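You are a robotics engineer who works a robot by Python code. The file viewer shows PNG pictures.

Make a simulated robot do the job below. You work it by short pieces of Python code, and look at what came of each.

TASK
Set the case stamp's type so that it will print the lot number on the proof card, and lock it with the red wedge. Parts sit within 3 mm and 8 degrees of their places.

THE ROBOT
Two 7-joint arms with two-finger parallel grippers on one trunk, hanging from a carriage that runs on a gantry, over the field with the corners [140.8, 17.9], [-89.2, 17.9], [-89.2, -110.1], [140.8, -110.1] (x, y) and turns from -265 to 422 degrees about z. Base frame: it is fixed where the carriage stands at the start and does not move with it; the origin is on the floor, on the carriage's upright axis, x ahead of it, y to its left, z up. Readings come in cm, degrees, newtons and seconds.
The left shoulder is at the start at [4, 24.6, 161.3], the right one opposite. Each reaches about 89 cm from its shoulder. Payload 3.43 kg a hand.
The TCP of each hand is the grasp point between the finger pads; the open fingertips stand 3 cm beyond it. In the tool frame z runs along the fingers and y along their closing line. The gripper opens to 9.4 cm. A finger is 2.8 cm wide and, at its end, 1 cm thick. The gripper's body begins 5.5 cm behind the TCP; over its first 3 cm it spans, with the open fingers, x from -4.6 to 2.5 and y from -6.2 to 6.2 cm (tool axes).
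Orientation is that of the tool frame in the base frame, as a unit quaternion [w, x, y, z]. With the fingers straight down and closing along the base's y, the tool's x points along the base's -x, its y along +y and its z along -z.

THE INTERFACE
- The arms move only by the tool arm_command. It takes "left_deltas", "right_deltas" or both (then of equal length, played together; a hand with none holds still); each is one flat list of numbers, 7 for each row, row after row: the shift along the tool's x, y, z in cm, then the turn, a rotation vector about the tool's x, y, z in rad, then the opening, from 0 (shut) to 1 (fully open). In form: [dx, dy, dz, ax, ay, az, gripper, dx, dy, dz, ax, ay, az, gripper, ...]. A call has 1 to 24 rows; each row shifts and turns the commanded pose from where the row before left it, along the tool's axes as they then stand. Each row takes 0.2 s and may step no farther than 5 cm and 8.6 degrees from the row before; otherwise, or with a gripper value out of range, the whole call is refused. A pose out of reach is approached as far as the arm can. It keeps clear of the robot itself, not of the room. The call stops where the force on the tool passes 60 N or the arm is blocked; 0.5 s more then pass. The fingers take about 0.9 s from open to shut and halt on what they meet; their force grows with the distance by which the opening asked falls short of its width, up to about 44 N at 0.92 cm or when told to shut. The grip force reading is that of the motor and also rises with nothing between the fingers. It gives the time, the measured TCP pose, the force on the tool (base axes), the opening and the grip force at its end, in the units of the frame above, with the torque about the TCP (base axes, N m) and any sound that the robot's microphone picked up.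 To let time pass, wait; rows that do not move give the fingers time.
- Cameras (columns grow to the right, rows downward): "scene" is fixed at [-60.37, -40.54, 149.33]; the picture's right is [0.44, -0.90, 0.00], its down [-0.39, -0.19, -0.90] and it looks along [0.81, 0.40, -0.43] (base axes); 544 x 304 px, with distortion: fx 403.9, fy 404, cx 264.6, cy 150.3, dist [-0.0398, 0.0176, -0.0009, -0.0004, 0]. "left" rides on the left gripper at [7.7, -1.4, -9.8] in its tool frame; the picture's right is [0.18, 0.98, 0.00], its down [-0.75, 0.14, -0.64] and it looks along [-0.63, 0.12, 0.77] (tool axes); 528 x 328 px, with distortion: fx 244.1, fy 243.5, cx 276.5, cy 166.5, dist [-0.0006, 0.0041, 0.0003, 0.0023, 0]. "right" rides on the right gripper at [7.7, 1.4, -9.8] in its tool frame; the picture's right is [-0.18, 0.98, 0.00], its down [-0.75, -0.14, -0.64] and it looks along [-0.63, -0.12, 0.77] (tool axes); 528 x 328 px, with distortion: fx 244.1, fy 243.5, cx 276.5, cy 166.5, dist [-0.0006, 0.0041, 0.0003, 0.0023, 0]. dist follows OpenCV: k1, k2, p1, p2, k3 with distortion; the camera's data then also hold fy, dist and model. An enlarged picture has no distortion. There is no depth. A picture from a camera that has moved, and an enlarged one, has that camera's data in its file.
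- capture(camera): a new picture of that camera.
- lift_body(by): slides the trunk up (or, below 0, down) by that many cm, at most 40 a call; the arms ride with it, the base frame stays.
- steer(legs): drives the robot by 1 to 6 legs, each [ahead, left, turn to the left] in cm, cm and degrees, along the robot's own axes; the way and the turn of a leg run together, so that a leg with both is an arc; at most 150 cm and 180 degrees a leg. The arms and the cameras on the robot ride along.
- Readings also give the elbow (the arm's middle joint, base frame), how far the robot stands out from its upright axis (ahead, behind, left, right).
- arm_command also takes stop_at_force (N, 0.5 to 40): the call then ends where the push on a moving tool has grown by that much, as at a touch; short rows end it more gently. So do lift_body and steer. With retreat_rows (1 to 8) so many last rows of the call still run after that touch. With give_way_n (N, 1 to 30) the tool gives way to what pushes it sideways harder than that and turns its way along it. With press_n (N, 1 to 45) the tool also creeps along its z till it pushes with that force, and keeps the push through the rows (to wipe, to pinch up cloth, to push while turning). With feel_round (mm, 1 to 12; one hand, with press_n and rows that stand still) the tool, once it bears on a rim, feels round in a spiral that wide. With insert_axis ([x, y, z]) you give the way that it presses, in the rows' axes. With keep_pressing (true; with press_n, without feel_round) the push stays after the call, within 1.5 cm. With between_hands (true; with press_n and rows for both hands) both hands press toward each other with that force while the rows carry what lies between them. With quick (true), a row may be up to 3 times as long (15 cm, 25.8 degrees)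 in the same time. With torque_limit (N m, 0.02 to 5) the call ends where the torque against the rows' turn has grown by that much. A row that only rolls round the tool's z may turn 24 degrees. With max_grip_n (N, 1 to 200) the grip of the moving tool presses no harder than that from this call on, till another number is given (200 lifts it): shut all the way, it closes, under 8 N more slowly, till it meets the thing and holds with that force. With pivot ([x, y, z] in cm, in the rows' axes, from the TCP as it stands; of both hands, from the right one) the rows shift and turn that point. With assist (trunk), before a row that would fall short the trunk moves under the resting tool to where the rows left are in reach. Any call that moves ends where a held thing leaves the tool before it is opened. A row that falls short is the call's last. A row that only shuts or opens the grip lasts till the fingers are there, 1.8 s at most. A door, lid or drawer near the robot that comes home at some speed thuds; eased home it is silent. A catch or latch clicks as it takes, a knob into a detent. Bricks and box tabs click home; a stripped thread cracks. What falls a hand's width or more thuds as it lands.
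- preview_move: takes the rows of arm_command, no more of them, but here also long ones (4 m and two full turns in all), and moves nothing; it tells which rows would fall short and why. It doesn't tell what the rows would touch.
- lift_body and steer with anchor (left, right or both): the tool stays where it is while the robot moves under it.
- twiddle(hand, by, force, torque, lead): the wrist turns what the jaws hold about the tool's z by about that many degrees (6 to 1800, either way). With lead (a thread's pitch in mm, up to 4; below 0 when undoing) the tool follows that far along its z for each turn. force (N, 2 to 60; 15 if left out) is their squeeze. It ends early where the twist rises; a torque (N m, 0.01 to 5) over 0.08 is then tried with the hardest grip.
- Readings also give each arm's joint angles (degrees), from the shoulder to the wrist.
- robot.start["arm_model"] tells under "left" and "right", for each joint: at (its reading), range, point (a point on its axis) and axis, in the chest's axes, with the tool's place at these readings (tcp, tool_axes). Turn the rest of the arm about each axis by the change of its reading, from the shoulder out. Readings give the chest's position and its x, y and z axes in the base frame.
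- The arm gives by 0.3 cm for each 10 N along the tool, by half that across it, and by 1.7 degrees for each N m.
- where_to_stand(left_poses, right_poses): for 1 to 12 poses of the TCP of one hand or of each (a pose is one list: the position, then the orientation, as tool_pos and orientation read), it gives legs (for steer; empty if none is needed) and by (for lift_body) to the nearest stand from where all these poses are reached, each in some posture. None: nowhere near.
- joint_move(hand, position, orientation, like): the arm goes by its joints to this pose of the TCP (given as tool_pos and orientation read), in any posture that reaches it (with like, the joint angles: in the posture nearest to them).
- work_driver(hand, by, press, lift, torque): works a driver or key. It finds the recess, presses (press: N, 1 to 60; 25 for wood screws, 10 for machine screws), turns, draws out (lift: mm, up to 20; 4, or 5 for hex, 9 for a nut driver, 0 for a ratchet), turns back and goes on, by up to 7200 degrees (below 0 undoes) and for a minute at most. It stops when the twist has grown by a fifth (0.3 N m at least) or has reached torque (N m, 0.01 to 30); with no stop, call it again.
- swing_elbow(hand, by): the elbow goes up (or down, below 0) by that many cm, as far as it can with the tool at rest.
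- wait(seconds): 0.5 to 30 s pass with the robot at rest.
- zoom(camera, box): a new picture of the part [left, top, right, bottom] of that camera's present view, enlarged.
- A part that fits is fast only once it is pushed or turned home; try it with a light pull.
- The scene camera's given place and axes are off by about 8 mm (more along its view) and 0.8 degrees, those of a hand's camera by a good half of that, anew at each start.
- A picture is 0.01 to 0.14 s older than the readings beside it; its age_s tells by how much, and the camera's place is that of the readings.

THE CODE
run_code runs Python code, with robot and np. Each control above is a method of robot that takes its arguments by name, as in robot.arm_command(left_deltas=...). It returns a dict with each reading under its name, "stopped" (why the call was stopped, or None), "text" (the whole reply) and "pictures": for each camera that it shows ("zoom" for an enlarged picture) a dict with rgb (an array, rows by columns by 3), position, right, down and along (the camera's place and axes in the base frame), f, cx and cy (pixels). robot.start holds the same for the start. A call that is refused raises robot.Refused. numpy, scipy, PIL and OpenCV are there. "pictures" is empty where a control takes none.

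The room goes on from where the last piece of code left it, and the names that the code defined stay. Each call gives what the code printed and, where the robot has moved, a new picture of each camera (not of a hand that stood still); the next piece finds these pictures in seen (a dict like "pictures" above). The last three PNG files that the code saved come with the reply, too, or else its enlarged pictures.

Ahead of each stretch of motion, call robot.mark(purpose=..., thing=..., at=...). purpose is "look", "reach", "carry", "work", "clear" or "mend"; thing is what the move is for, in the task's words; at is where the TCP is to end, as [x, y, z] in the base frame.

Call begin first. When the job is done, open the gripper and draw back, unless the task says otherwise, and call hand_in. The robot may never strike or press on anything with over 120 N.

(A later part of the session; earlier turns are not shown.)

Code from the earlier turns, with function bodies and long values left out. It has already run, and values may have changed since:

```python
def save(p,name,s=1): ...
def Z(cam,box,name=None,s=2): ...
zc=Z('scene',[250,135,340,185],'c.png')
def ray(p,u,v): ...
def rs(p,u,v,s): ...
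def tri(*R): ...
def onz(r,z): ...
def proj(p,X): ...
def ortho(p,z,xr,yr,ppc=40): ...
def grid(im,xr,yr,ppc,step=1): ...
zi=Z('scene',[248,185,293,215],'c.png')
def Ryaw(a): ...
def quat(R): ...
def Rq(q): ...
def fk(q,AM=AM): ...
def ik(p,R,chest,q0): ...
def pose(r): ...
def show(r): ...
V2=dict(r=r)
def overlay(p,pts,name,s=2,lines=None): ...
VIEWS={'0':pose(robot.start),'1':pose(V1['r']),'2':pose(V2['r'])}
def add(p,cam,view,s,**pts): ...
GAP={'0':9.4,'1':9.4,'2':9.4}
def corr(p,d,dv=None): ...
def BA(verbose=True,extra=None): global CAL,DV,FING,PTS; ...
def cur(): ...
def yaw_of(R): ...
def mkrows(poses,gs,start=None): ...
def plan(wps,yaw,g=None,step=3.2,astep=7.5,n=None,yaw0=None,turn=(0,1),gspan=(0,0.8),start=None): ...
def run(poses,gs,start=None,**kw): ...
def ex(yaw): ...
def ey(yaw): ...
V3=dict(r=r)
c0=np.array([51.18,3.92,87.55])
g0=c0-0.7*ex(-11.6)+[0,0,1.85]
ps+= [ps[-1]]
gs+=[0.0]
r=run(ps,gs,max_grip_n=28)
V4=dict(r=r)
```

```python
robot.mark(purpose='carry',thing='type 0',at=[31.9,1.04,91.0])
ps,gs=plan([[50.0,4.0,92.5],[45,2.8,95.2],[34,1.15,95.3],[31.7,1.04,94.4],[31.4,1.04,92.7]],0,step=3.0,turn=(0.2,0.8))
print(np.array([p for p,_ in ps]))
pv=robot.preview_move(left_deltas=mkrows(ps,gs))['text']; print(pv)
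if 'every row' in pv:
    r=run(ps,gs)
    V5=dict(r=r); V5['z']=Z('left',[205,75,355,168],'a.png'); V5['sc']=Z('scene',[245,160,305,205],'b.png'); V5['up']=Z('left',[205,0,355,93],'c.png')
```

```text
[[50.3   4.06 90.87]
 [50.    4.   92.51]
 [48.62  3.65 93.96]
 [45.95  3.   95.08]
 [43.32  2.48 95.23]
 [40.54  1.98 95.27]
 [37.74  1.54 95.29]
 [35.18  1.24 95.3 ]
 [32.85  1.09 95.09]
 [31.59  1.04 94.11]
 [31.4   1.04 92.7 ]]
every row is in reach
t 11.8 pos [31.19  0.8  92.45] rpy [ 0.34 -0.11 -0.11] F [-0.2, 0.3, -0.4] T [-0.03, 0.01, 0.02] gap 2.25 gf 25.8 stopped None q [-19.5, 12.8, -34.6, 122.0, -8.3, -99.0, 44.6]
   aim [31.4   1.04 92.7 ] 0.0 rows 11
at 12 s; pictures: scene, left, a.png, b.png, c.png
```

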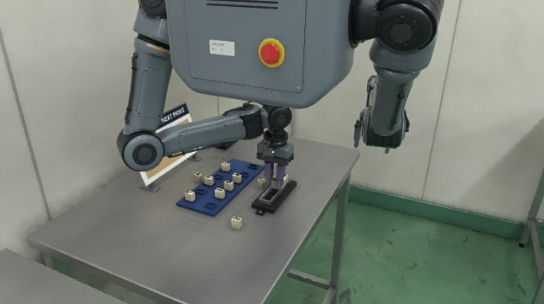

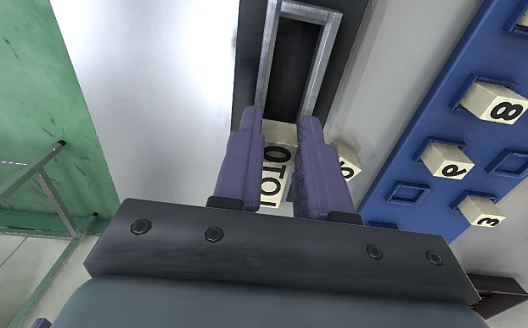

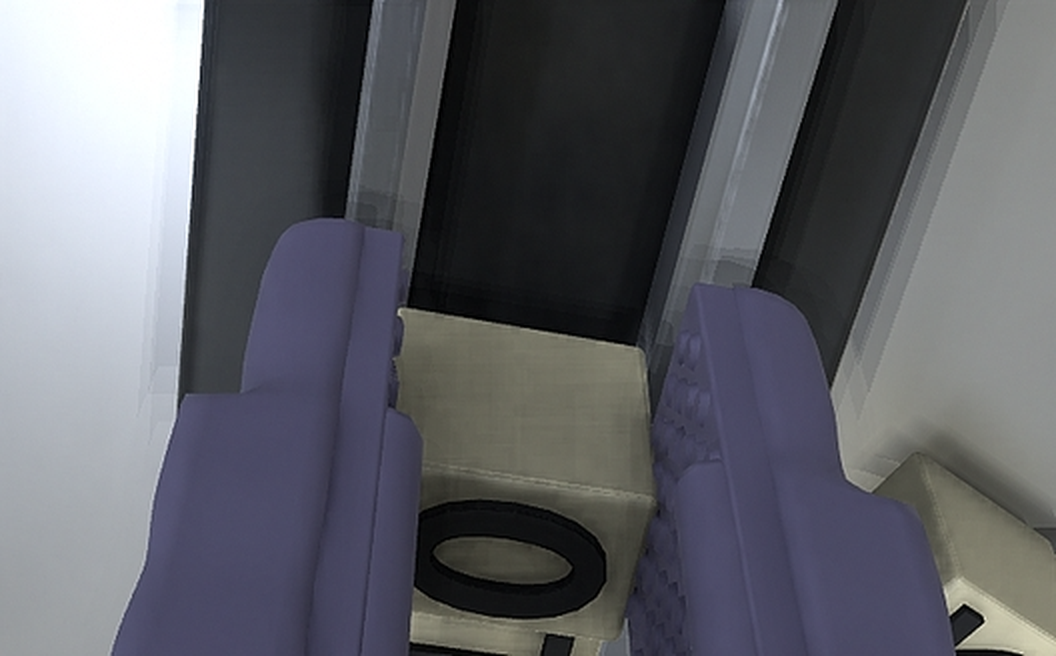

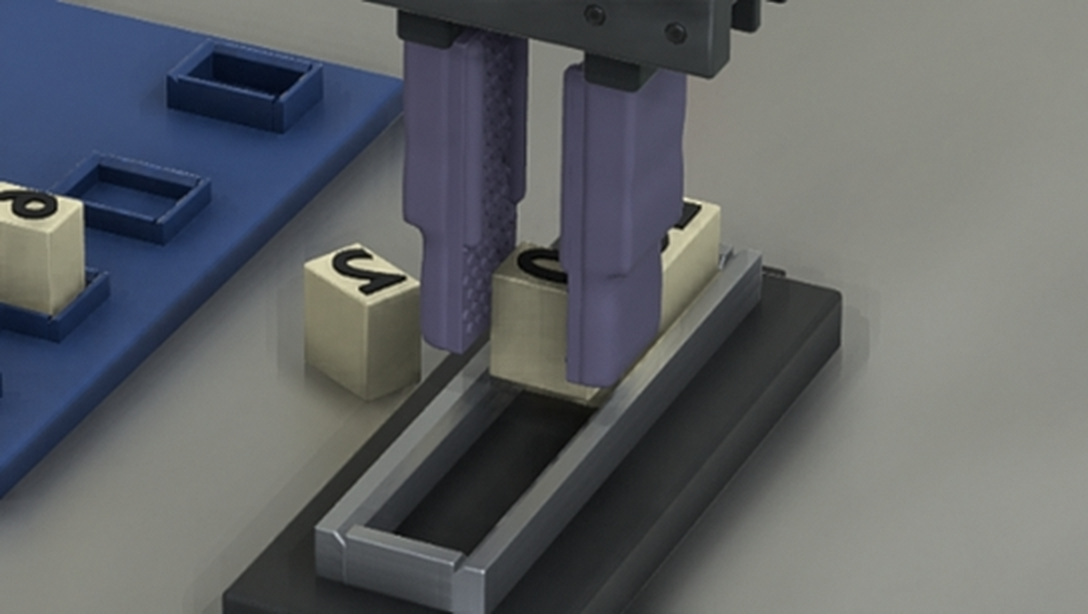

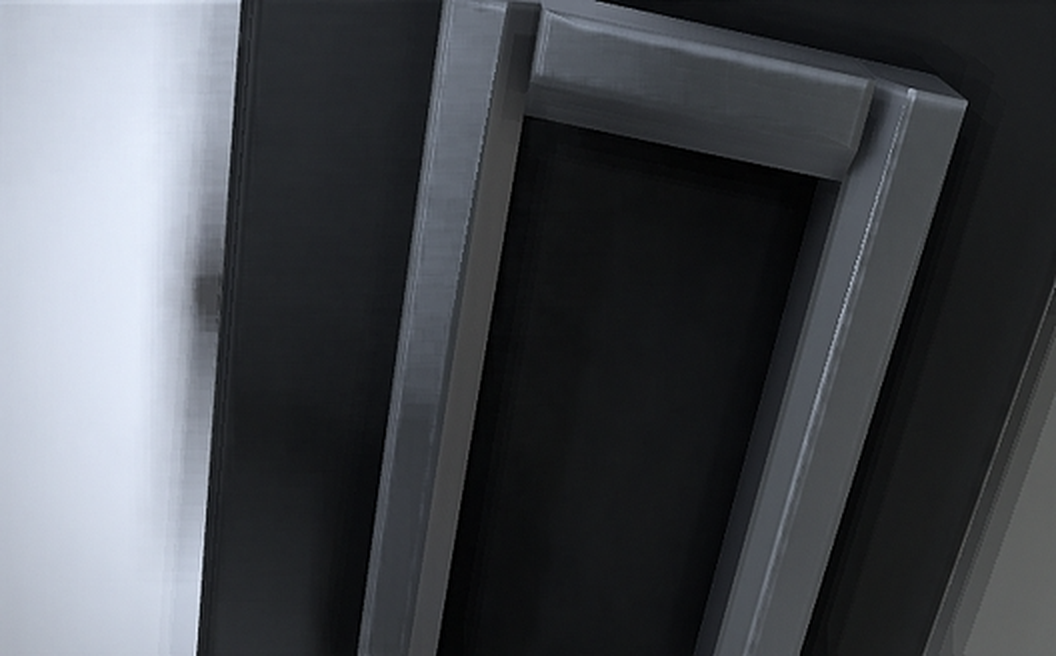

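```python
VIEWS['5']=pose(r); GAP['5']=2.25
add(zi,'scene','0',2,Rpo=(293,281),Rpi=(322,283),Ep=(340,292),Em=(500,331),Rmi=(519,341))
add(V5['up'],'left','5',2,Rpo=(966,102),Rpi=(911,90),Ep=(868,80),Em=(546,11),Rmi=(505,3))
add(V5['z'],'left','5',2,T2nm=(957,580),B2nm=(918,452),F_nm=(404,234),F_np=(697,284))
add(V5['sc'],'scene','5',2,F_np=(463,352),F_nm=(566,381))
BA()
def C(p): return corr(p,CAL['left'])
def L(p,u,v,z,s=2): return onz(rs(C(p),u,v,s),z)
zr=PTS['Rpo'][2]
print('rail tops: -y outer',[L(V5['up'],*a,zr) for a in [(443,5),(359,650)]],L(V5['z'],346,215,zr))
print('-y inner',[L(V5['up'],*a,zr) for a in [(505,3),(410,650)]])
print('+y inner',[L(V5['up'],*a,zr) for a in [(911,90),(757,650)]])
print('+y outer',[L(V5['up'],*a,zr) for a in [(966,102),(801,650)]],L(V5['z'],754,283,zr))
print('-y slot edge',[L(V5['up'],*a,zr-0.25) for a in [(524,115),(440,650)]],L(V5['z'],409,300,zr-.25))
print('+y slot edge',[L(V5['up'],*a,zr-0.25) for a in [(841,181),(716,650)]])
print('end edge',[L(V5['up'],*a,zr-0.25) for a in [(524,115),(841,181)]])
p,R=pose(r); zb_=p[2]-4.33
print('block bottom',[L(V5['z'],*a,zb_) for a in [(399,307),(643,347)]],'top',[L(V5['z'],*a,zb_+2.5) for a in [(655,497),(619,641),(425,463)]],p)
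```

```text
res scene 0 Lnm [ 0.06 -0.03]
  res scene 0 B2nm [-0.06  0.01]
  res left 1 Lnm [ 0.05 -0.03]
  res left 1 Lfm [ 0.07 -0.02]
  res scene 0 CT [0.05 0.01]
  res left 3 F_np [0.01 0.06]
  res scene 3 F_nm [ 0.03 -0.08]
  res scene 0 B0np [-0.05  0.05]
  res left 5 F_nm [ 0.05 -0.1 ]
  res left 5 F_np [-0.04 -0.11]
  res scene 5 F_np [-0.02  0.05]
cost 183.09888193295043 289 144
{'left': array([-0.04, -0.09, -0.51, -0.13, -0.12, -0.03]), 'scene': array([-0.08,  0.57, -1.34,  0.18,  0.16,  0.02])} {'left': array([0.03, 0.05, 0.06, 0.11, 0.11, 0.1 ]), 'scene': array([0.24, 0.22, 0.22, 0.1 , 0.11, 0.08])} [-0.06  0.08  0.  ]
{'0': array([ 0.  , -0.04,  0.05, -0.06, -0.02,  0.07]), '1': array([ 0.02,  0.01, -0.05,  0.02, -0.  ,  0.01]), '2': array([ 0.01,  0.05,  0.03,  0.04, -0.03, -0.02]), '3': array([-0.  ,  0.01, -0.07, -0.  , -0.02, -0.01]), '5': array([-0.02, -0.03,  0.04, -0.  ,  0.1 , -0.01])}
B0nm [50.16  2.96 85.07] [0.06 0.05 0.07]
B0np [50.61  5.22 85.12] [0.07 0.05 0.08]
B2nm [33.86  6.24 85.09] [0.05 0.04 0.07]
B2np [34.88  8.31 85.09] [0.05 0.04 0.07]
B4fm [29.87 25.28 85.07] [0.06 0.06 0.08]
B4nm [28.39 25.72 85.06] [0.06 0.06 0.08]
CL [19.64 37.45 92.81] [0.07 0.08 0.08]
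CT [28.   37.56 92.64] [0.07 0.08 0.09]
Em [24.77 -0.25 87.84] [0.05 0.05 0.08]
Ep [24.76  2.17 87.79] [0.05 0.05 0.08]
Lfm [38.85 -0.18 89.16] [0.06 0.04 0.07]
Lfp [38.81  2.2  89.14] [0.05 0.04 0.07]
Lnm [33.54 -0.17 89.13] [0.05 0.04 0.07]
Lnp [33.44  2.21 89.19] [0.05 0.04 0.07]
Rmi [24.78 -0.54 87.75] [0.05 0.05 0.08]
Rpi [24.76  2.47 87.86] [0.05 0.05 0.08]
Rpo [24.76  2.92 87.76] [0.05 0.05 0.08]
T0fm [51.69  2.65 87.54] [0.07 0.05 0.07]
T0fp [52.17  4.93 87.53] [0.07 0.05 0.07]
T0nm [50.16  2.97 87.56] [0.06 0.05 0.07]
T0np [50.61  5.24 87.56] [0.06 0.05 0.07]
T2fm [35.24  5.55 87.56] [0.05 0.04 0.07]
T2fp [36.25  7.64 87.55] [0.05 0.04 0.07]
T2nm [33.88  6.24 87.53] [0.05 0.04 0.07]
T2np [34.86  8.33 87.53] [0.05 0.04 0.07]
T4fm [29.87 25.3  87.56] [0.05 0.06 0.07]
T4fp [30.52 27.56 87.55] [0.06 0.06 0.07]
T4nm [28.41 25.72 87.54] [0.05 0.06 0.07]
T4np [29.01 27.96 87.55] [0.06 0.06 0.07]
Wfm [60.25  8.41 87.23] [0.12 0.06 0.11]
Wfp [59.5  10.69 87.21] [0.12 0.07 0.11]
Wnm [58.98  7.95 87.23] [0.11 0.06 0.11]
Wnp [58.15 10.26 87.24] [0.11 0.06 0.1 ]
rail tops: -y outer [array([24.93, -0.94, 87.76]), array([29.8 , -0.92, 87.76])] [30.72 -0.91 87.76]
-y inner [array([24.83, -0.51, 87.76]), array([29.72, -0.47, 87.76])]
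+y inner [array([24.81,  2.52, 87.76]), array([29.16,  2.59, 87.76])]
+y outer [array([24.81,  2.95, 87.76]), array([29.09,  2.98, 87.76])] [30.72  3.01 87.76]
-y slot edge [array([25.52, -0.23, 87.51]), array([29.78, -0.19, 87.51])] [31.63 -0.2  87.51]
+y slot edge [array([25.51,  2.25, 87.51]), array([29.32,  2.28, 87.51])]
end edge [array([25.52, -0.23, 87.51]), array([25.51,  2.25, 87.51])]
block bottom [array([31.39, -0.31, 88.12]), array([31.39,  2.06, 88.12])] top [array([31.39,  1.99, 90.62]), array([33.  ,  2.05, 90.62]), array([31.4 ,  0.02, 90.62])] [31.19  0.8  92.45]
at 12 s; pictures: none, as the robot has not moved
```

```python
robot.mark(purpose='carry',thing='type 0',at=[31.7,1.0,91.05])
Rt=Ryaw(0.3)
ps=[(np.array(q),Rt) for q in [[31.25,1.0,92.3],[31.3,1.0,91.9],[31.33,1.0,91.5],[31.38,1.0,91.1]]]
r=run(ps,[0]*4,stop_at_force=6)
V6=dict(r=r); V6['z']=Z('left',[205,75,355,168],'a.png'); V6['sc']=Z('scene',[245,160,305,205],'b.png')
```

```text
t 12.9 pos [31.37  0.89 91.3 ] rpy [0.   0.34 0.46] F [0.1, -2.3, 0.0] T [-0.09, -0.01, -0.03] gap 2.25 gf 26.4 stopped None q [-19.9, 12.2, -33.3, 120.1, -8.0, -97.3, 43.4]
   aim [31.38  1.   91.1 ] 0.3 rows 4
at 13 s; pictures: scene, left, a.png, b.png
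```

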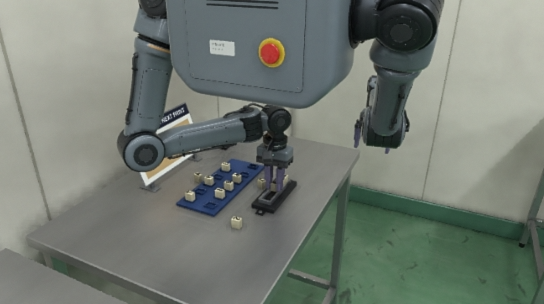

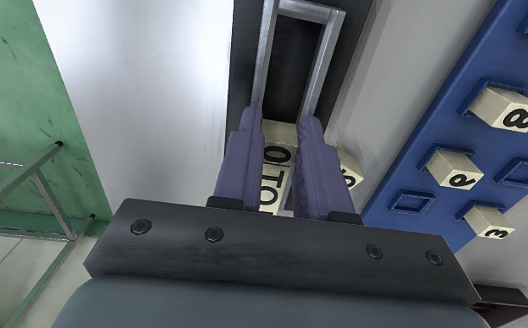

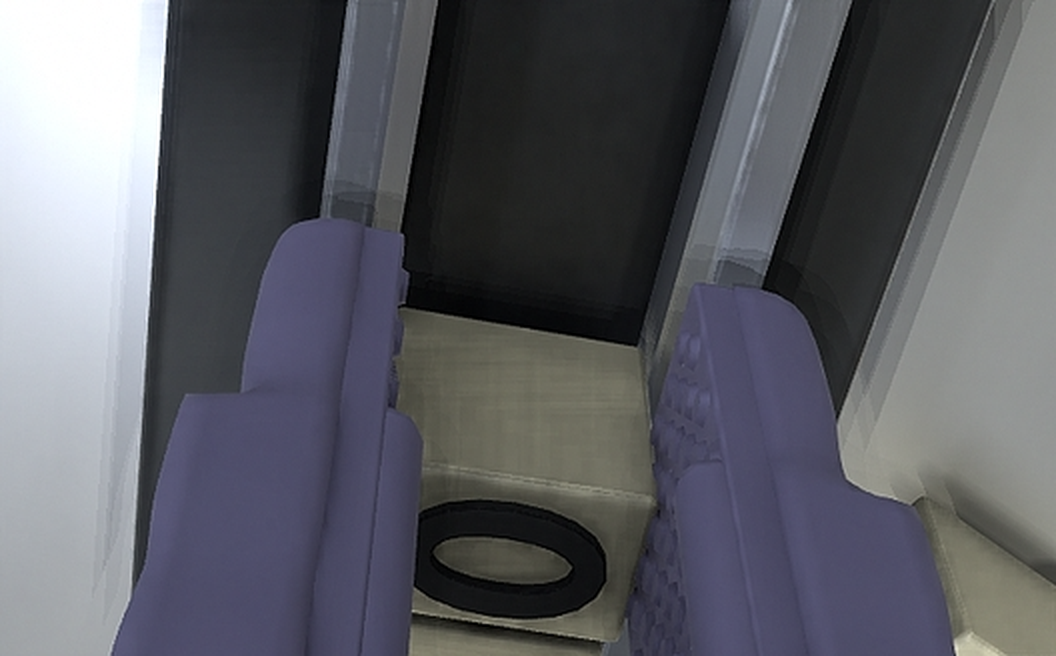

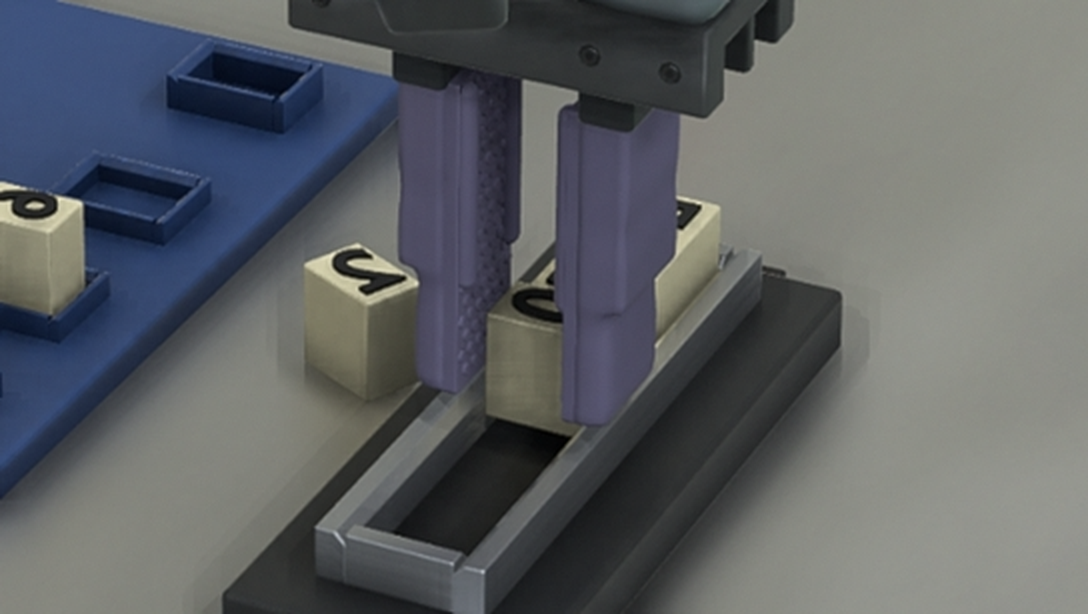

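```python
robot.mark(purpose='work',thing='type 0',at=[31.8,0.87,91.1])
p,R=cur()
ps=[(p+np.array(d),R) for d in [[0.15,-0.03,-0.1],[0.3,-0.04,-0.18],[0.45,-0.04,-0.2],[0.6,-0.04,-0.2],[0.75,-0.04,-0.2],[0.9,-0.04,-0.2],[1.05,-0.04,-0.2]]]
r=run(ps,[0]*len(ps),stop_at_force=4); print(r['text'][:400])
V7=dict(r=r); V7['z']=Z('left',[225,100,335,180],'a.png'); V7['sc']=Z('scene',[245,160,305,205],'b.png')
```

```text
t 14.3 pos [31.8   0.93 90.89] rpy [-0.23  0.34  0.34] F [-2.4, -3.1, 0.2] T [-0.09, 0.02, 0.0] gap 2.25 gf 26.1 stopped stopped in row 5 (left hand): the force on the tool changed by as much as was asked; the commanded pose now lies on the row's line, as far along as the tool got q [-19.7, 11.6, -32.6, 119.2, -8.0, -96.9, 42.6]
   aim [32.42  0.85 91.1 ] 0.46 rows 7 
t: 14.3
left_tool_pos: [31.8, 0.93, 90.89]
left_orientation: [-0.003, -0.003, 1.0, -0.002]
left_force: [-2.4, -3.1, 0.2]
left_wrist_torque: [-0.09, 0.02, 0.0]
left_finger_gap: 2.25
left_finger_force: 26.1
left_joint angles: [-19.7, 11.6, -32.6, 119.2, -8.0, -96.9, 42.6]
left_elbow: [2.57, 21.99, 108.89]
right_tool_pos: [65.59, -19.81, 93.59]
right_orientation: [0.0, 0.0, 1.0, 0.0]
right_force: [0.
at 14 s; pictures: scene, left, a.png, b.png
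```

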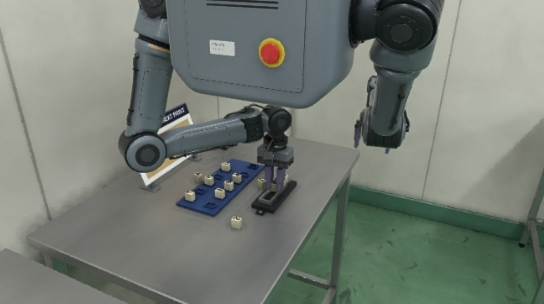

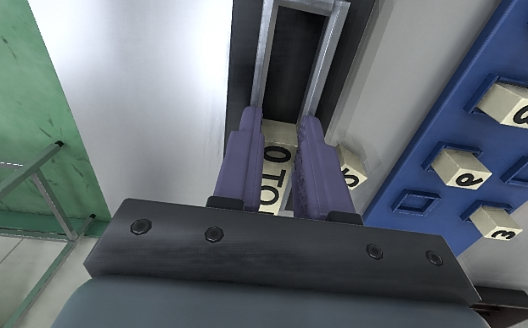

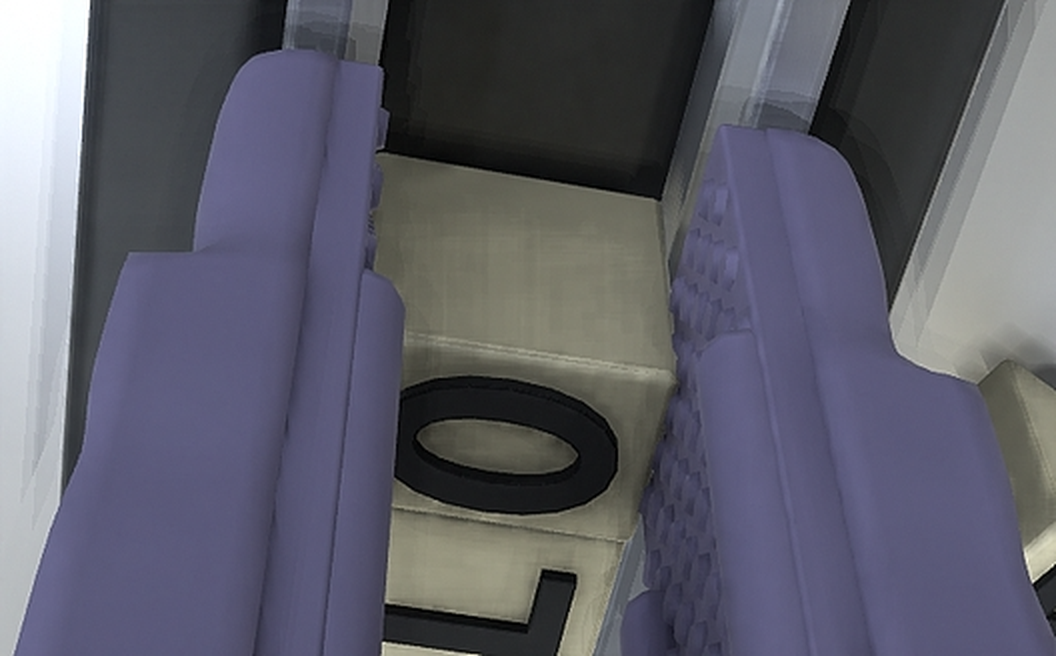

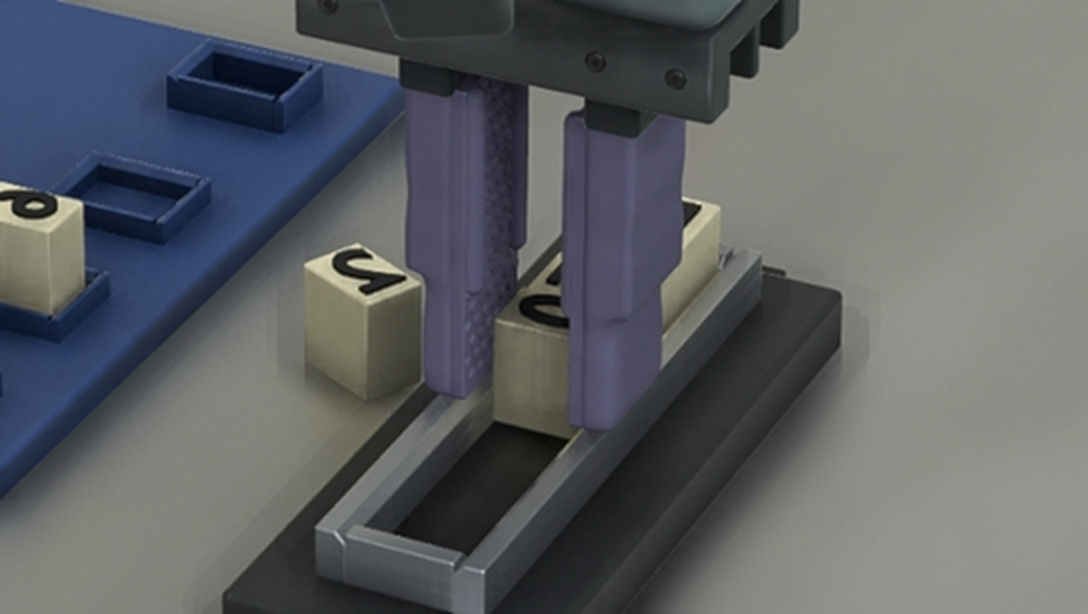

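```python
def release(g=0.38):
    p,R=cur(); return run([(p,R)],[g])
robot.mark(purpose='clear',thing='type 0',at=[31.7,0.9,93.2])
r=release()
V8=dict(r=r); V8['z']=Z('left',[225,100,335,180])
c4=np.array([29.45,26.63,87.55]); g4=c4-0.72*ex(-15.5)+[0,0,1.85]
p,R=cur()
ps,gs=plan([p+[-0.1,0.05,1.8],p+[-0.5,3,3.0],g4+[0.3,-4,4.2],g4+[0,0,3.4]],-15.5,g=0.39,turn=(0.2,0.9))
print(np.array([q for q,_ in ps]))
pv=robot.preview_move(left_deltas=mkrows(ps,gs))['text']; print(pv)
if 'every row' in pv:
    robot.mark(purpose='reach',thing='type 4',at=g4.round(2).tolist())
    r=run(ps,gs)
    V9=dict(r=r); V9['z']=Z('left',[222,80,338,152],'a.png'); V9['sc']=Z('scene',[245,160,305,205],'b.png')
```

```text
t 15.2 pos [31.75  1.12 90.93] rpy [-0.   -0.11  0.34] F [-0.3, -0.7, 1.0] T [0.0, 0.01, -0.01] gap 3.62 gf 0.1 stopped None q [-19.5, 12.2, -33.1, 119.4, -8.0, -96.6, 43.3]
   aim [31.8   0.93 90.89] 0.34 rows 1 
[[31.68  1.15 92.41]
 [31.49  2.09 93.48]
 [31.19  4.62 93.93]
 [30.86  7.16 93.92]
 [30.5   9.96 93.9 ]
 [30.13 12.92 93.86]
 [29.77 15.89 93.81]
 [29.45 18.76 93.74]
 [29.19 21.39 93.65]
 [28.99 23.66 93.52]
 [28.85 25.51 93.13]
 [28.76 26.82 92.8 ]]
every row is in reach
t 18.6 pos [28.83 26.8  92.82] rpy [ -0.16   0.33 -15.52] F [0.5, -0.2, -0.3] T [-0.03, -0.02, 0.01] gap 3.62 gf 0.0 stopped None q [-33.0, -7.5, 15.6, 129.1, 21.5, -96.2, -54.1]
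   aim [28.76 26.82 92.8 ] -15.5 rows 12
at 19 s; pictures: scene, left, a.png, b.png
```

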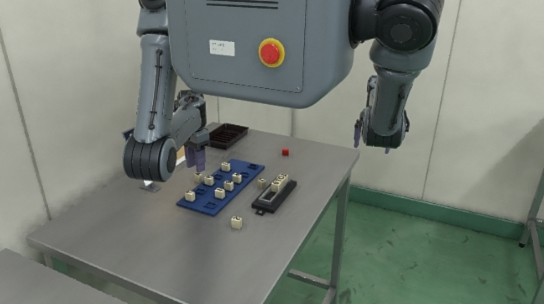

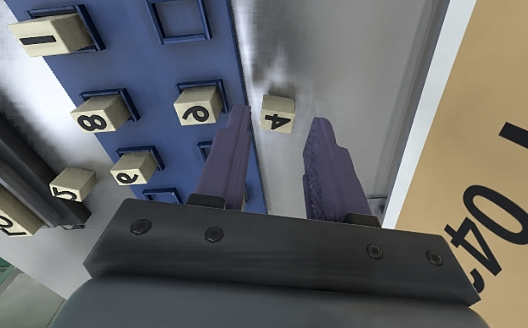

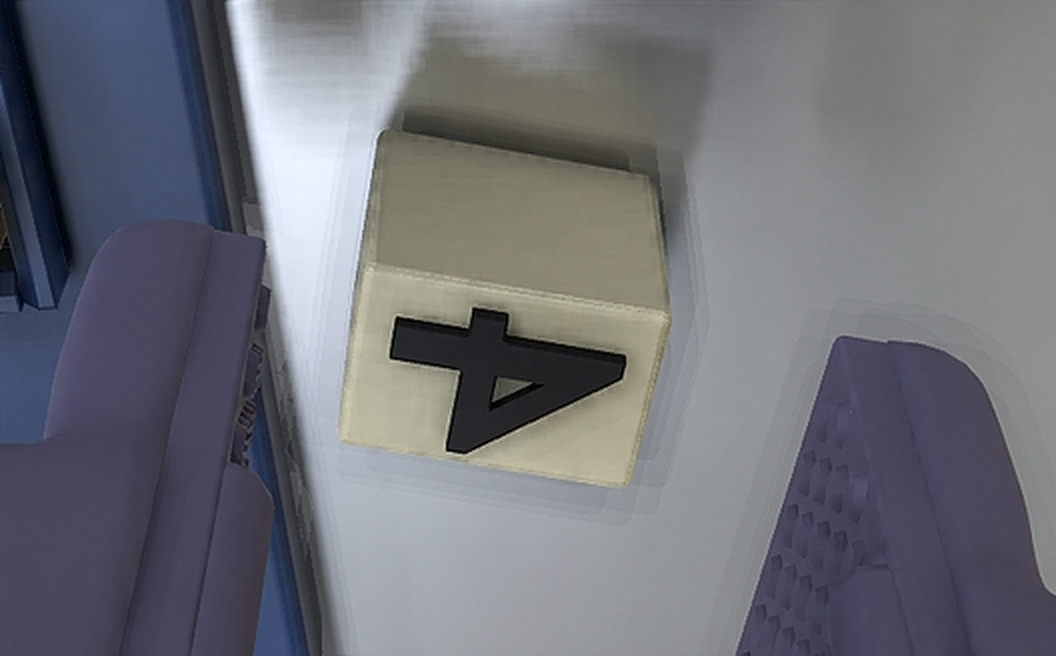

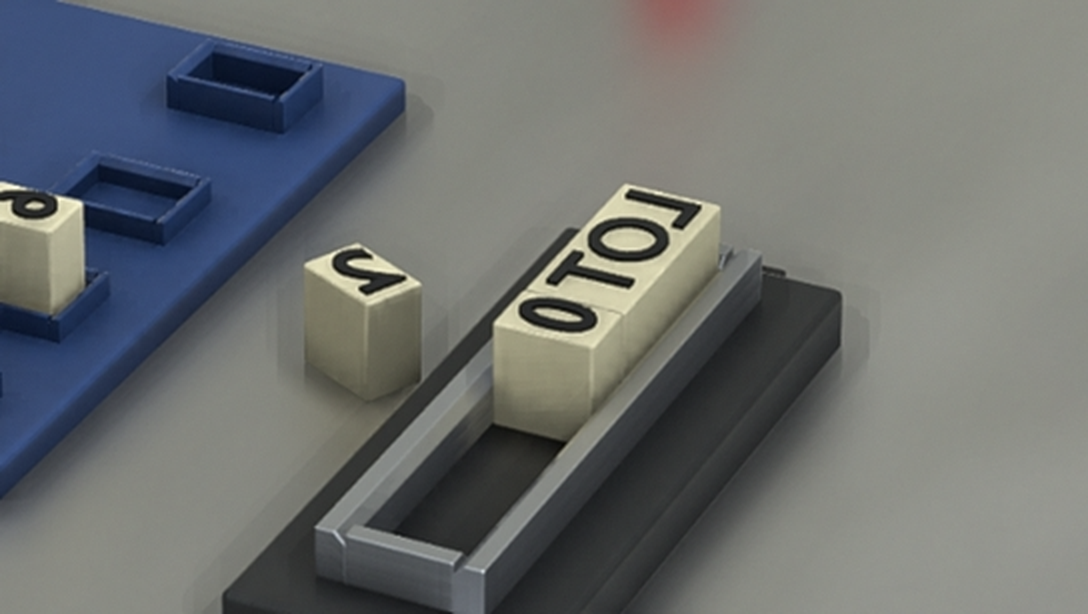

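```python
def blk(pic,nm,np_,fp,fm,z=87.55,s=2):
    Q=np.array([L(pic,*a,z,s) for a in (nm,np_,fp,fm)]); c=Q.mean(0)
    d=(Q[1]-Q[0])+(Q[2]-Q[3]); yaw=np.degrees(np.arctan2(d[1],d[0]))-90
    print(Q,'centre',c,'yaw',round(yaw,2),'size',np.linalg.norm(d)/2,np.linalg.norm(Q[3]+Q[2]-Q[0]-Q[1])/2); return c,yaw
c4,y4=blk(V9['z'],(368,264),(671,314),(627,490),(338,441))
g4=c4-0.76*ex(y4)+[0,0,1.85]; print(g4)
assert np.linalg.norm((g4-cur()[0])[:2])<0.6
robot.mark(purpose='reach',thing='type 4',at=g4.round(2).tolist())
ps,gs=plan([g4],y4,g=0.37,step=1.5)
ps+= [ps[-1]]; gs+=[0.0]
r=run(ps,gs)
V10=dict(r=r); V10['z']=Z('left',[225,100,335,180],'a.png')
```

```text
[[28.37 25.76 87.55]
 [28.99 28.03 87.55]
 [30.54 27.61 87.55]
 [29.88 25.33 87.55]] centre [29.45 26.68 87.55] yaw -15.75 size 2.363361469365503 1.5896643778471364
[28.71 26.89 89.4 ]
t 21.1 pos [28.74 26.93 89.38] rpy [  0.13  -0.1  -15.63] F [-0.2, 0.3, -0.3] T [0.0, 0.01, -0.02] gap 2.27 gf 25.2 stopped None q [-31.7, -10.6, 17.0, 123.6, 23.0, -90.2, -58.6]
   aim [28.71 26.89 89.4 ] -15.75 rows 4
at 21 s; pictures: scene, left, a.png
```

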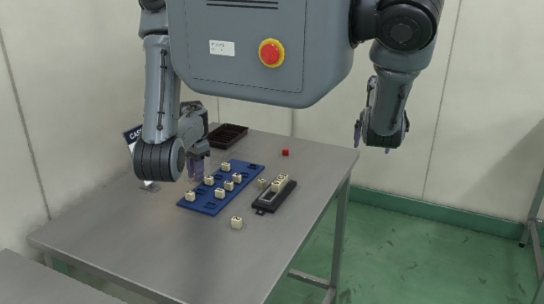

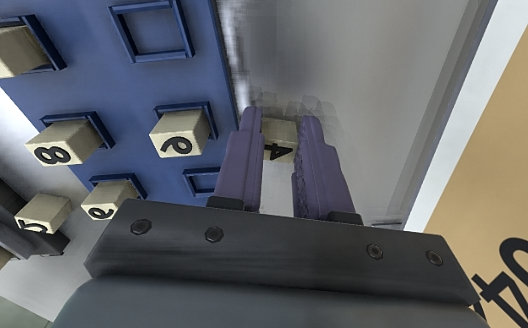

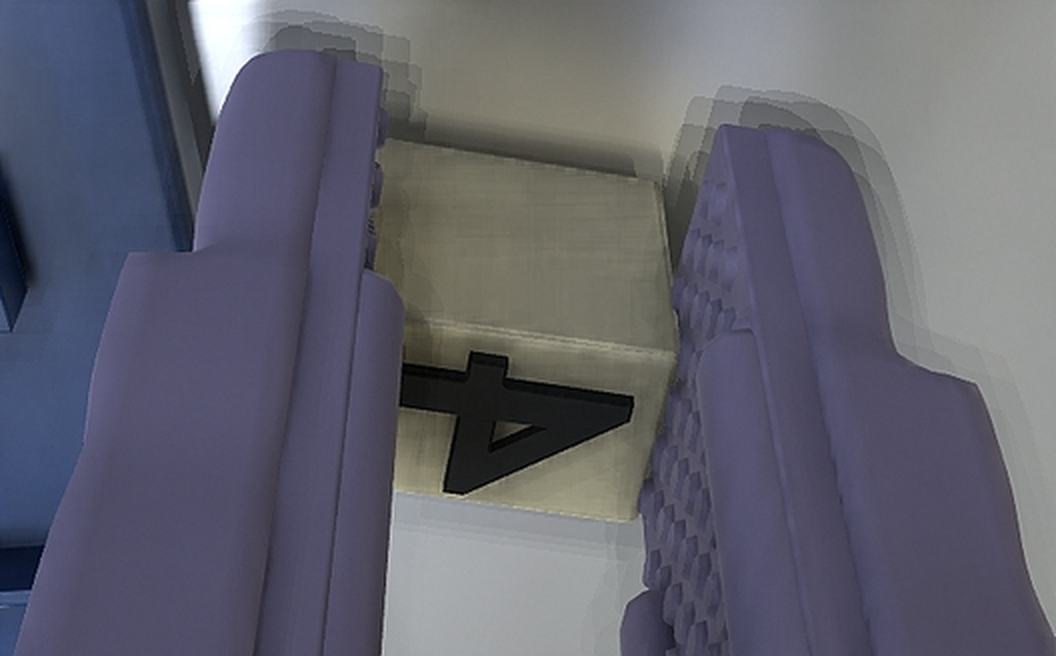

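```python
robot.mark(purpose='carry',thing='type 4',at=[30.3,1.0,91.0])
p,R=cur()
ps,gs=plan([p+[0,0,3.2],p+[0.1,-2.0,5.1],[29.6,6,94.6],[29.85,1.6,93.9],[29.9,1.0,92.75]],0.3,step=3.2,turn=(0.25,0.85))
print(np.array([q for q,_ in ps]))
pv=robot.preview_move(left_deltas=mkrows(ps,gs))['text']; print(pv)
if 'every row' in pv:
    r=run(ps,gs)
    V11=dict(r=r); V11['z']=Z('left',[205,75,355,168],'a.png'); V11['sc']=Z('scene',[245,160,305,205],'b.png'); V11['up']=Z('left',[205,0,355,93],'c.png')
```

```text
[[28.74 26.93 90.86]
 [28.74 26.93 92.58]
 [28.82 25.37 94.37]
 [28.92 23.15 94.51]
 [29.02 20.53 94.54]
 [29.13 17.56 94.57]
 [29.25 14.42 94.59]
 [29.37 11.28 94.6 ]
 [29.49  8.32 94.6 ]
 [29.61  5.7  94.6 ]
 [29.75  3.22 94.36]
 [29.85  1.63 93.91]
 [29.9   1.   92.75]]
every row is in reach
t 24.1 pos [29.9   0.73 92.89] rpy [0.12 0.23 0.23] F [-0.4, 0.3, 0.4] T [-0.01, -0.03, -0.02] gap 2.28 gf 25.8 stopped None q [-15.9, 19.6, -45.0, 123.9, 13.0, -99.3, 35.5]
   aim [29.9   1.   92.75] 0.3 rows 13
at 24 s; pictures: scene, left, a.png, b.png, c.png
```

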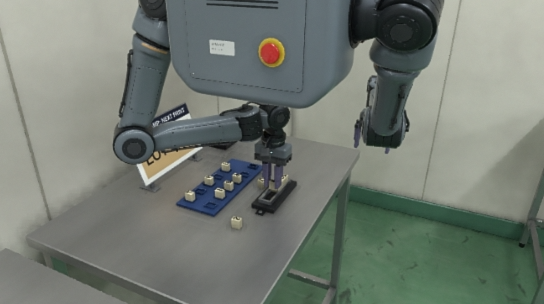

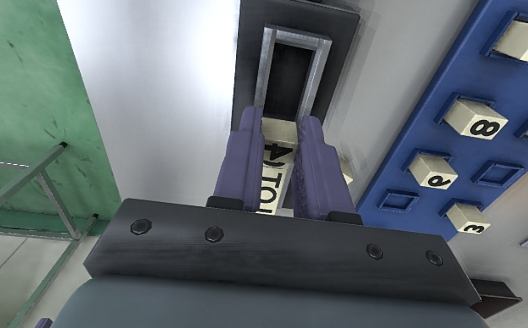

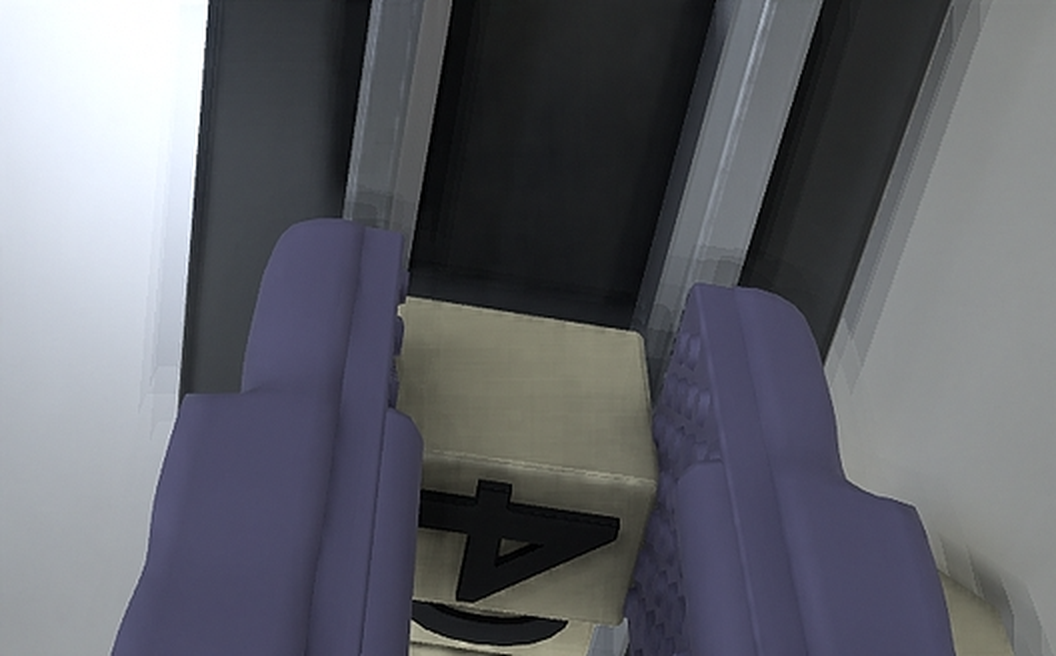

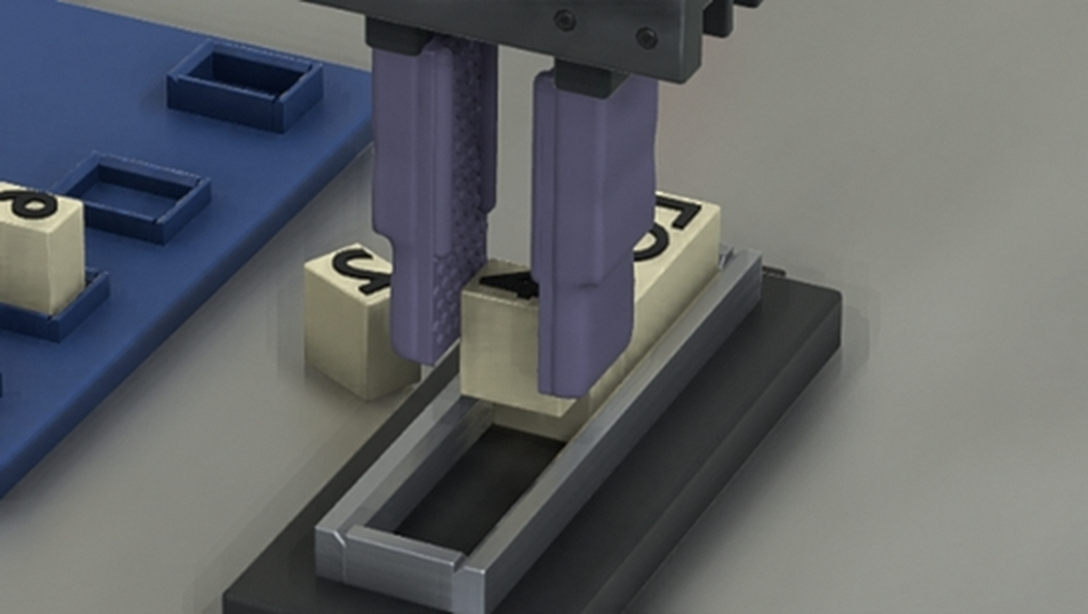

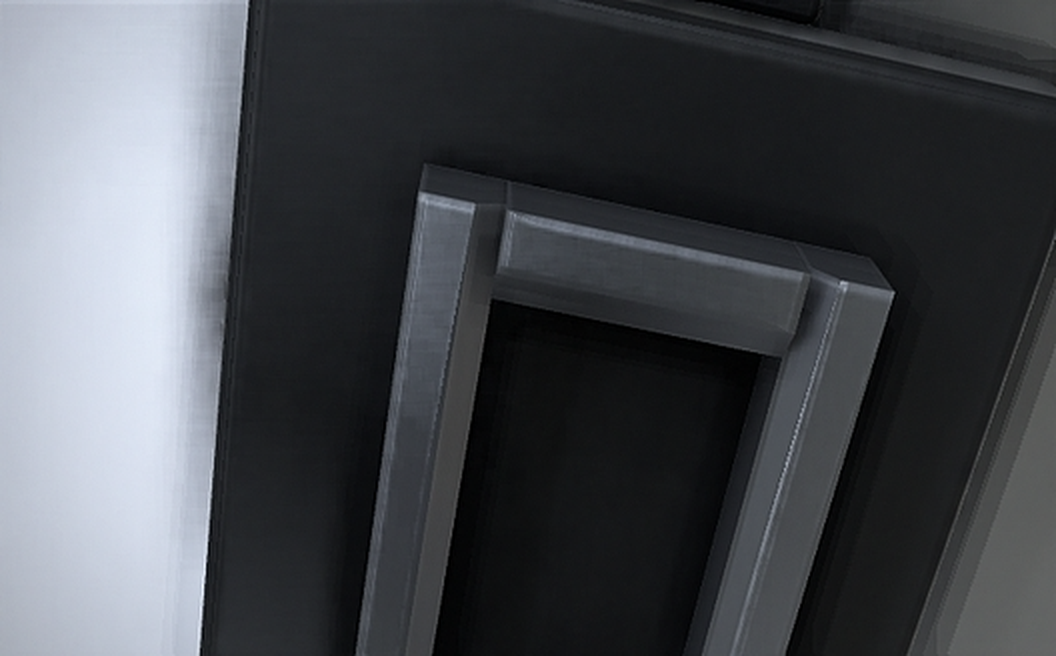

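```python
zr=87.76
print('outer',[L(V11['up'],*a,zr) for a in [(419,193),(357,650),(894,293),(788,650)]],[L(V11['z'],*a,zr) for a in [(343,215),(739,283)]])
print('slot edge',[L(V11['up'],*a,zr-.25) for a in [(492,298),(436,650),(783,358),(703,650)]])
p,R=cur(); zb_=p[2]-4.33
print('block bottom',[L(V11['z'],*a,zb_) for a in [(400,295),(642,333)]],'top',[L(V11['z'],*a,zb_+2.5) for a in [(656,482),(622,624),(425,451)]],p)
print('0 top far edge',[L(V11['z'],*a,89.15) for a in [(420,640),(500,650)]])
```

```text
outer [array([24.74, -1.01, 87.76]), array([28.49, -1.  , 87.76]), array([24.73,  2.85, 87.76]), array([27.75,  2.88, 87.76])] [array([29.43, -1.  , 87.76]), array([29.42,  2.88, 87.76])]
slot edge [array([25.43, -0.31, 87.51]), array([28.46, -0.28, 87.51]), array([25.42,  2.16, 87.51]), array([28.  ,  2.16, 87.51])]
block bottom [array([29.73, -0.37, 88.56]), array([29.7 ,  1.93, 88.56])] top [array([29.69,  1.9 , 91.06]), array([31.22,  1.97, 91.06]), array([29.75, -0.04, 91.06])] [29.9   0.73 92.89]
0 top far edge [array([33.33,  0.41, 89.15]), array([33.3 ,  1.25, 89.15])]
at 24 s; pictures: none, as the robot has not moved
```

```python
def camA(p): return np.stack([p['right'],p['down'],p['along']],1).astype(float)
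for n,V,k in [('2',V2,'lot'),('3',V3,'z'),('4',V4,'z'),('5',V5,'z'),('6',V6,'z'),('7',V7,'z'),('8',V8,'z'),('9',V9,'z'),('10',V10,'z'),('11',V11,'z')]:
    p,R=pose(V['r']); print(n,R.T@(V[k]['position']-p), R.T@(V['r']['pictures']['left']['position']-p) if 'left' in V['r']['pictures'] else None, (R.T@camA(V[k]))[:,2].round(4).tolist())
rr=robot.capture(camera='left'); print(rr['text'][:300], rr['pictures']['left']['position'], V11['z']['position'])
```

```text
2 [ 7.51 -1.41 -9.66] None [-0.6315, 0.1164, 0.7666]
3 [ 7.56 -1.48 -9.71] None [-0.6307, 0.1176, 0.767]
4 [ 7.59 -1.34 -9.65] None [-0.632, 0.1172, 0.766]
5 [ 7.45 -1.48 -9.77] None [-0.6309, 0.1192, 0.7666]
6 [ 7.45 -1.42 -9.74] None [-0.6309, 0.1179, 0.7669]
7 [ 7.63 -1.4  -9.85] None [-0.6311, 0.1177, 0.7667]
8 [ 7.49 -1.48 -9.75] None [-0.6308, 0.1169, 0.7671]
9 [ 7.59 -1.41 -9.76] None [-0.6328, 0.117, 0.7654]
10 [ 7.48 -1.37 -9.65] None [-0.6295, 0.1199, 0.7676]
11 [ 7.6  -1.39 -9.63] None [-0.6318, 0.1161, 0.7664]
taken [ 22.34  -0.71 102.55] [ 22.34  -0.71 102.55]
at 24 s; pictures: none, as the robot has not moved
```

```python
CO=np.array([7.535,-1.42,-9.72])
def ptool(pic):
    R=cur()[1]; return np.array(pic['position'])-R@CO
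def seat(dy,dz,dx0,slide,f=4.5,Rt=None):
    p,R=cur(); Rt=R if Rt is None else Rt
    n=max(2,int(np.ceil(abs(dz)/0.45)))
    D=[[dx0*i/n,dy,dz*i/n] for i in range(1,n+1)]
    D+=[[dx0+s,dy,dz] for s in np.arange(0.15,slide+0.01,0.15)]
    return run([(p+np.array(d),Rt) for d in D],[0]*len(D),stop_at_force=f)
robot.mark(purpose='carry',thing='type 4',at=[30.3,0.9,91.05])
r=seat(0.13,-1.72,0.12,0.75,Rt=Ryaw(0.3))
V12=dict(r=r); V12['z']=Z('left',[225,100,335,180],'a.png'); V12['sc']=Z('scene',[245,160,305,205],'b.png'); print(ptool(V12['z']))
```

```text
t 26.4 pos [30.33  1.08 91.12] rpy [-0.23 -0.34  0.12] F [-2.9, -1.5, 0.4] T [-0.04, 0.08, -0.02] gap 2.28 gf 24.8 stopped stopped in row 9 (left hand): the force on the tool changed by as much as was asked; the commanded pose now lies on the row's line, as far along as the tool got q [-16.9, 18.7, -43.4, 121.1, 13.2, -95.8, 33.5]
   aim [30.77  0.86 91.17] 0.3 rows 9 
[30.31  0.89 91.04]
at 26 s; pictures: scene, left, a.png, b.png
```

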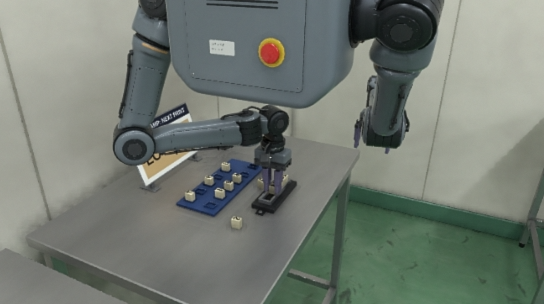

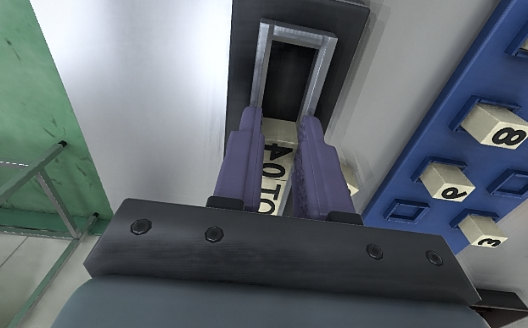

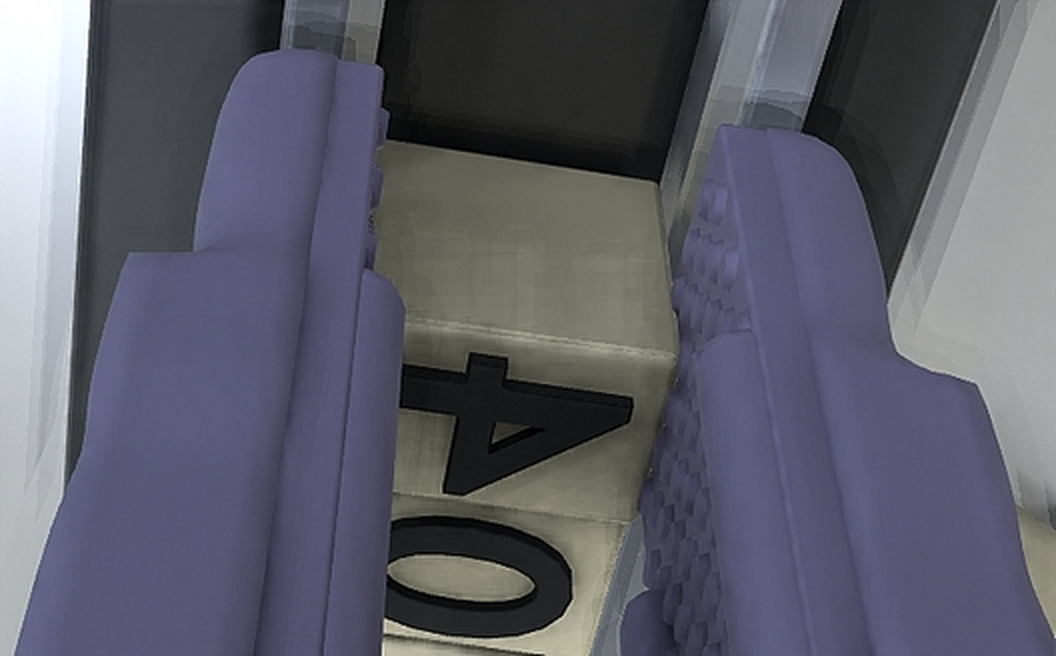

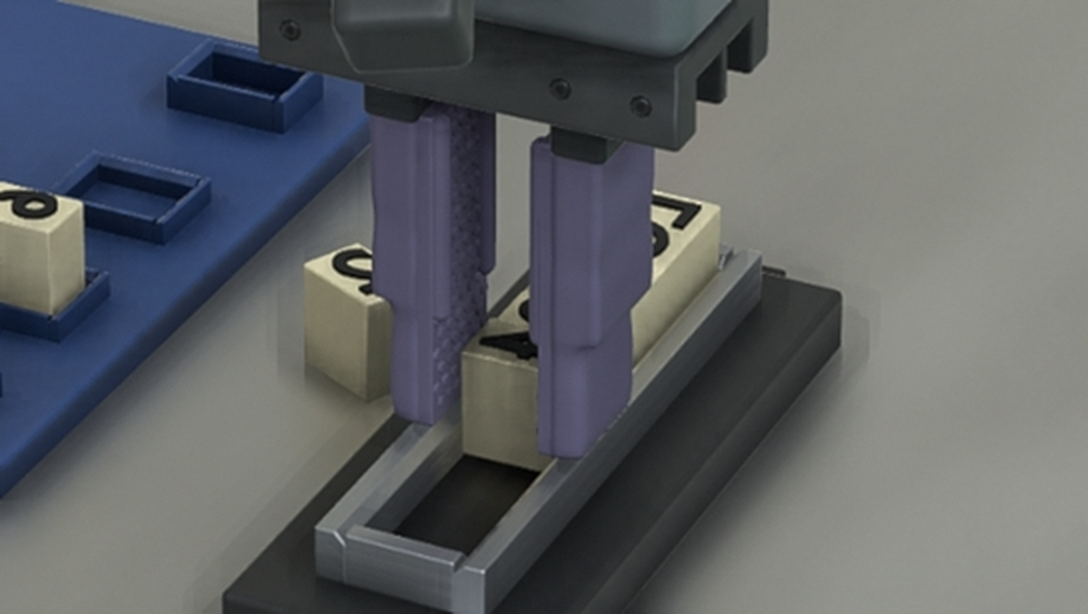

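```python
robot.mark(purpose='clear',thing='type 4',at=[30.2,0.9,93.2])
r=release(0.37)
c2=np.array([35.06,6.94,87.55]); g2=c2-0.76*ex(-25.6)+[0,0,2.2]
p,R=cur()
ps,gs=plan([p+[-0.05,0,2.0],p+[0.8,1.4,2.8],g2+[-0.6,-1,3.9],g2+[0,0,3.2]],-25.6,g=0.37,turn=(0.28,0.95),step=2.5)
print(np.array([list(q)+[yaw_of(Rr)] for q,Rr in ps]))
pv=robot.preview_move(left_deltas=mkrows(ps,gs))['text']; print(pv)
if 'every row' in pv:
    robot.mark(purpose='reach',thing='type 2',at=g2.round(2).tolist())
    r=run(ps,gs)
    V13=dict(r=r); V13['z']=Z('left',[222,80,338,152],'a.png'); V13['w']=Z('left',[130,0,330,150],'b.png'); V13['sc']=Z('scene',[245,160,305,205],'c.png')
```

```text
t 27.2 pos [30.38  1.18 91.  ] rpy [-0.46 -0.23  0.12] F [-0.7, 0.5, -0.1] T [-0.02, 0.01, 0.02] gap 3.5 gf 0.0 stopped None q [-17.1, 18.7, -43.1, 121.2, 13.2, -95.7, 33.2]
   aim [30.33  1.08 91.12] 0.12 rows 1 
[[ 30.33   1.18  92.29   0.12]
 [ 30.6    1.63  93.5   -1.93]
 [ 31.74   3.41  93.79  -8.33]
 [ 32.96   5.09  93.74 -14.73]
 [ 33.89   6.45  93.6  -21.12]
 [ 34.37   7.27  92.95 -25.6 ]]
every row is in reach
t 28.8 pos [34.29  7.11 93.04] rpy [  0.2    0.16 -25.29] F [-0.3, -0.3, 0.4] T [0.0, 0.0, 0.0] gap 3.5 gf 0.1 stopped None q [-21.5, 12.2, -25.1, 123.8, 7.1, -99.5, -4.8]
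   aim [34.37  7.27 92.95] -25.6 rows 6
at 29 s; pictures: scene, left, a.png, b.png, c.png
```

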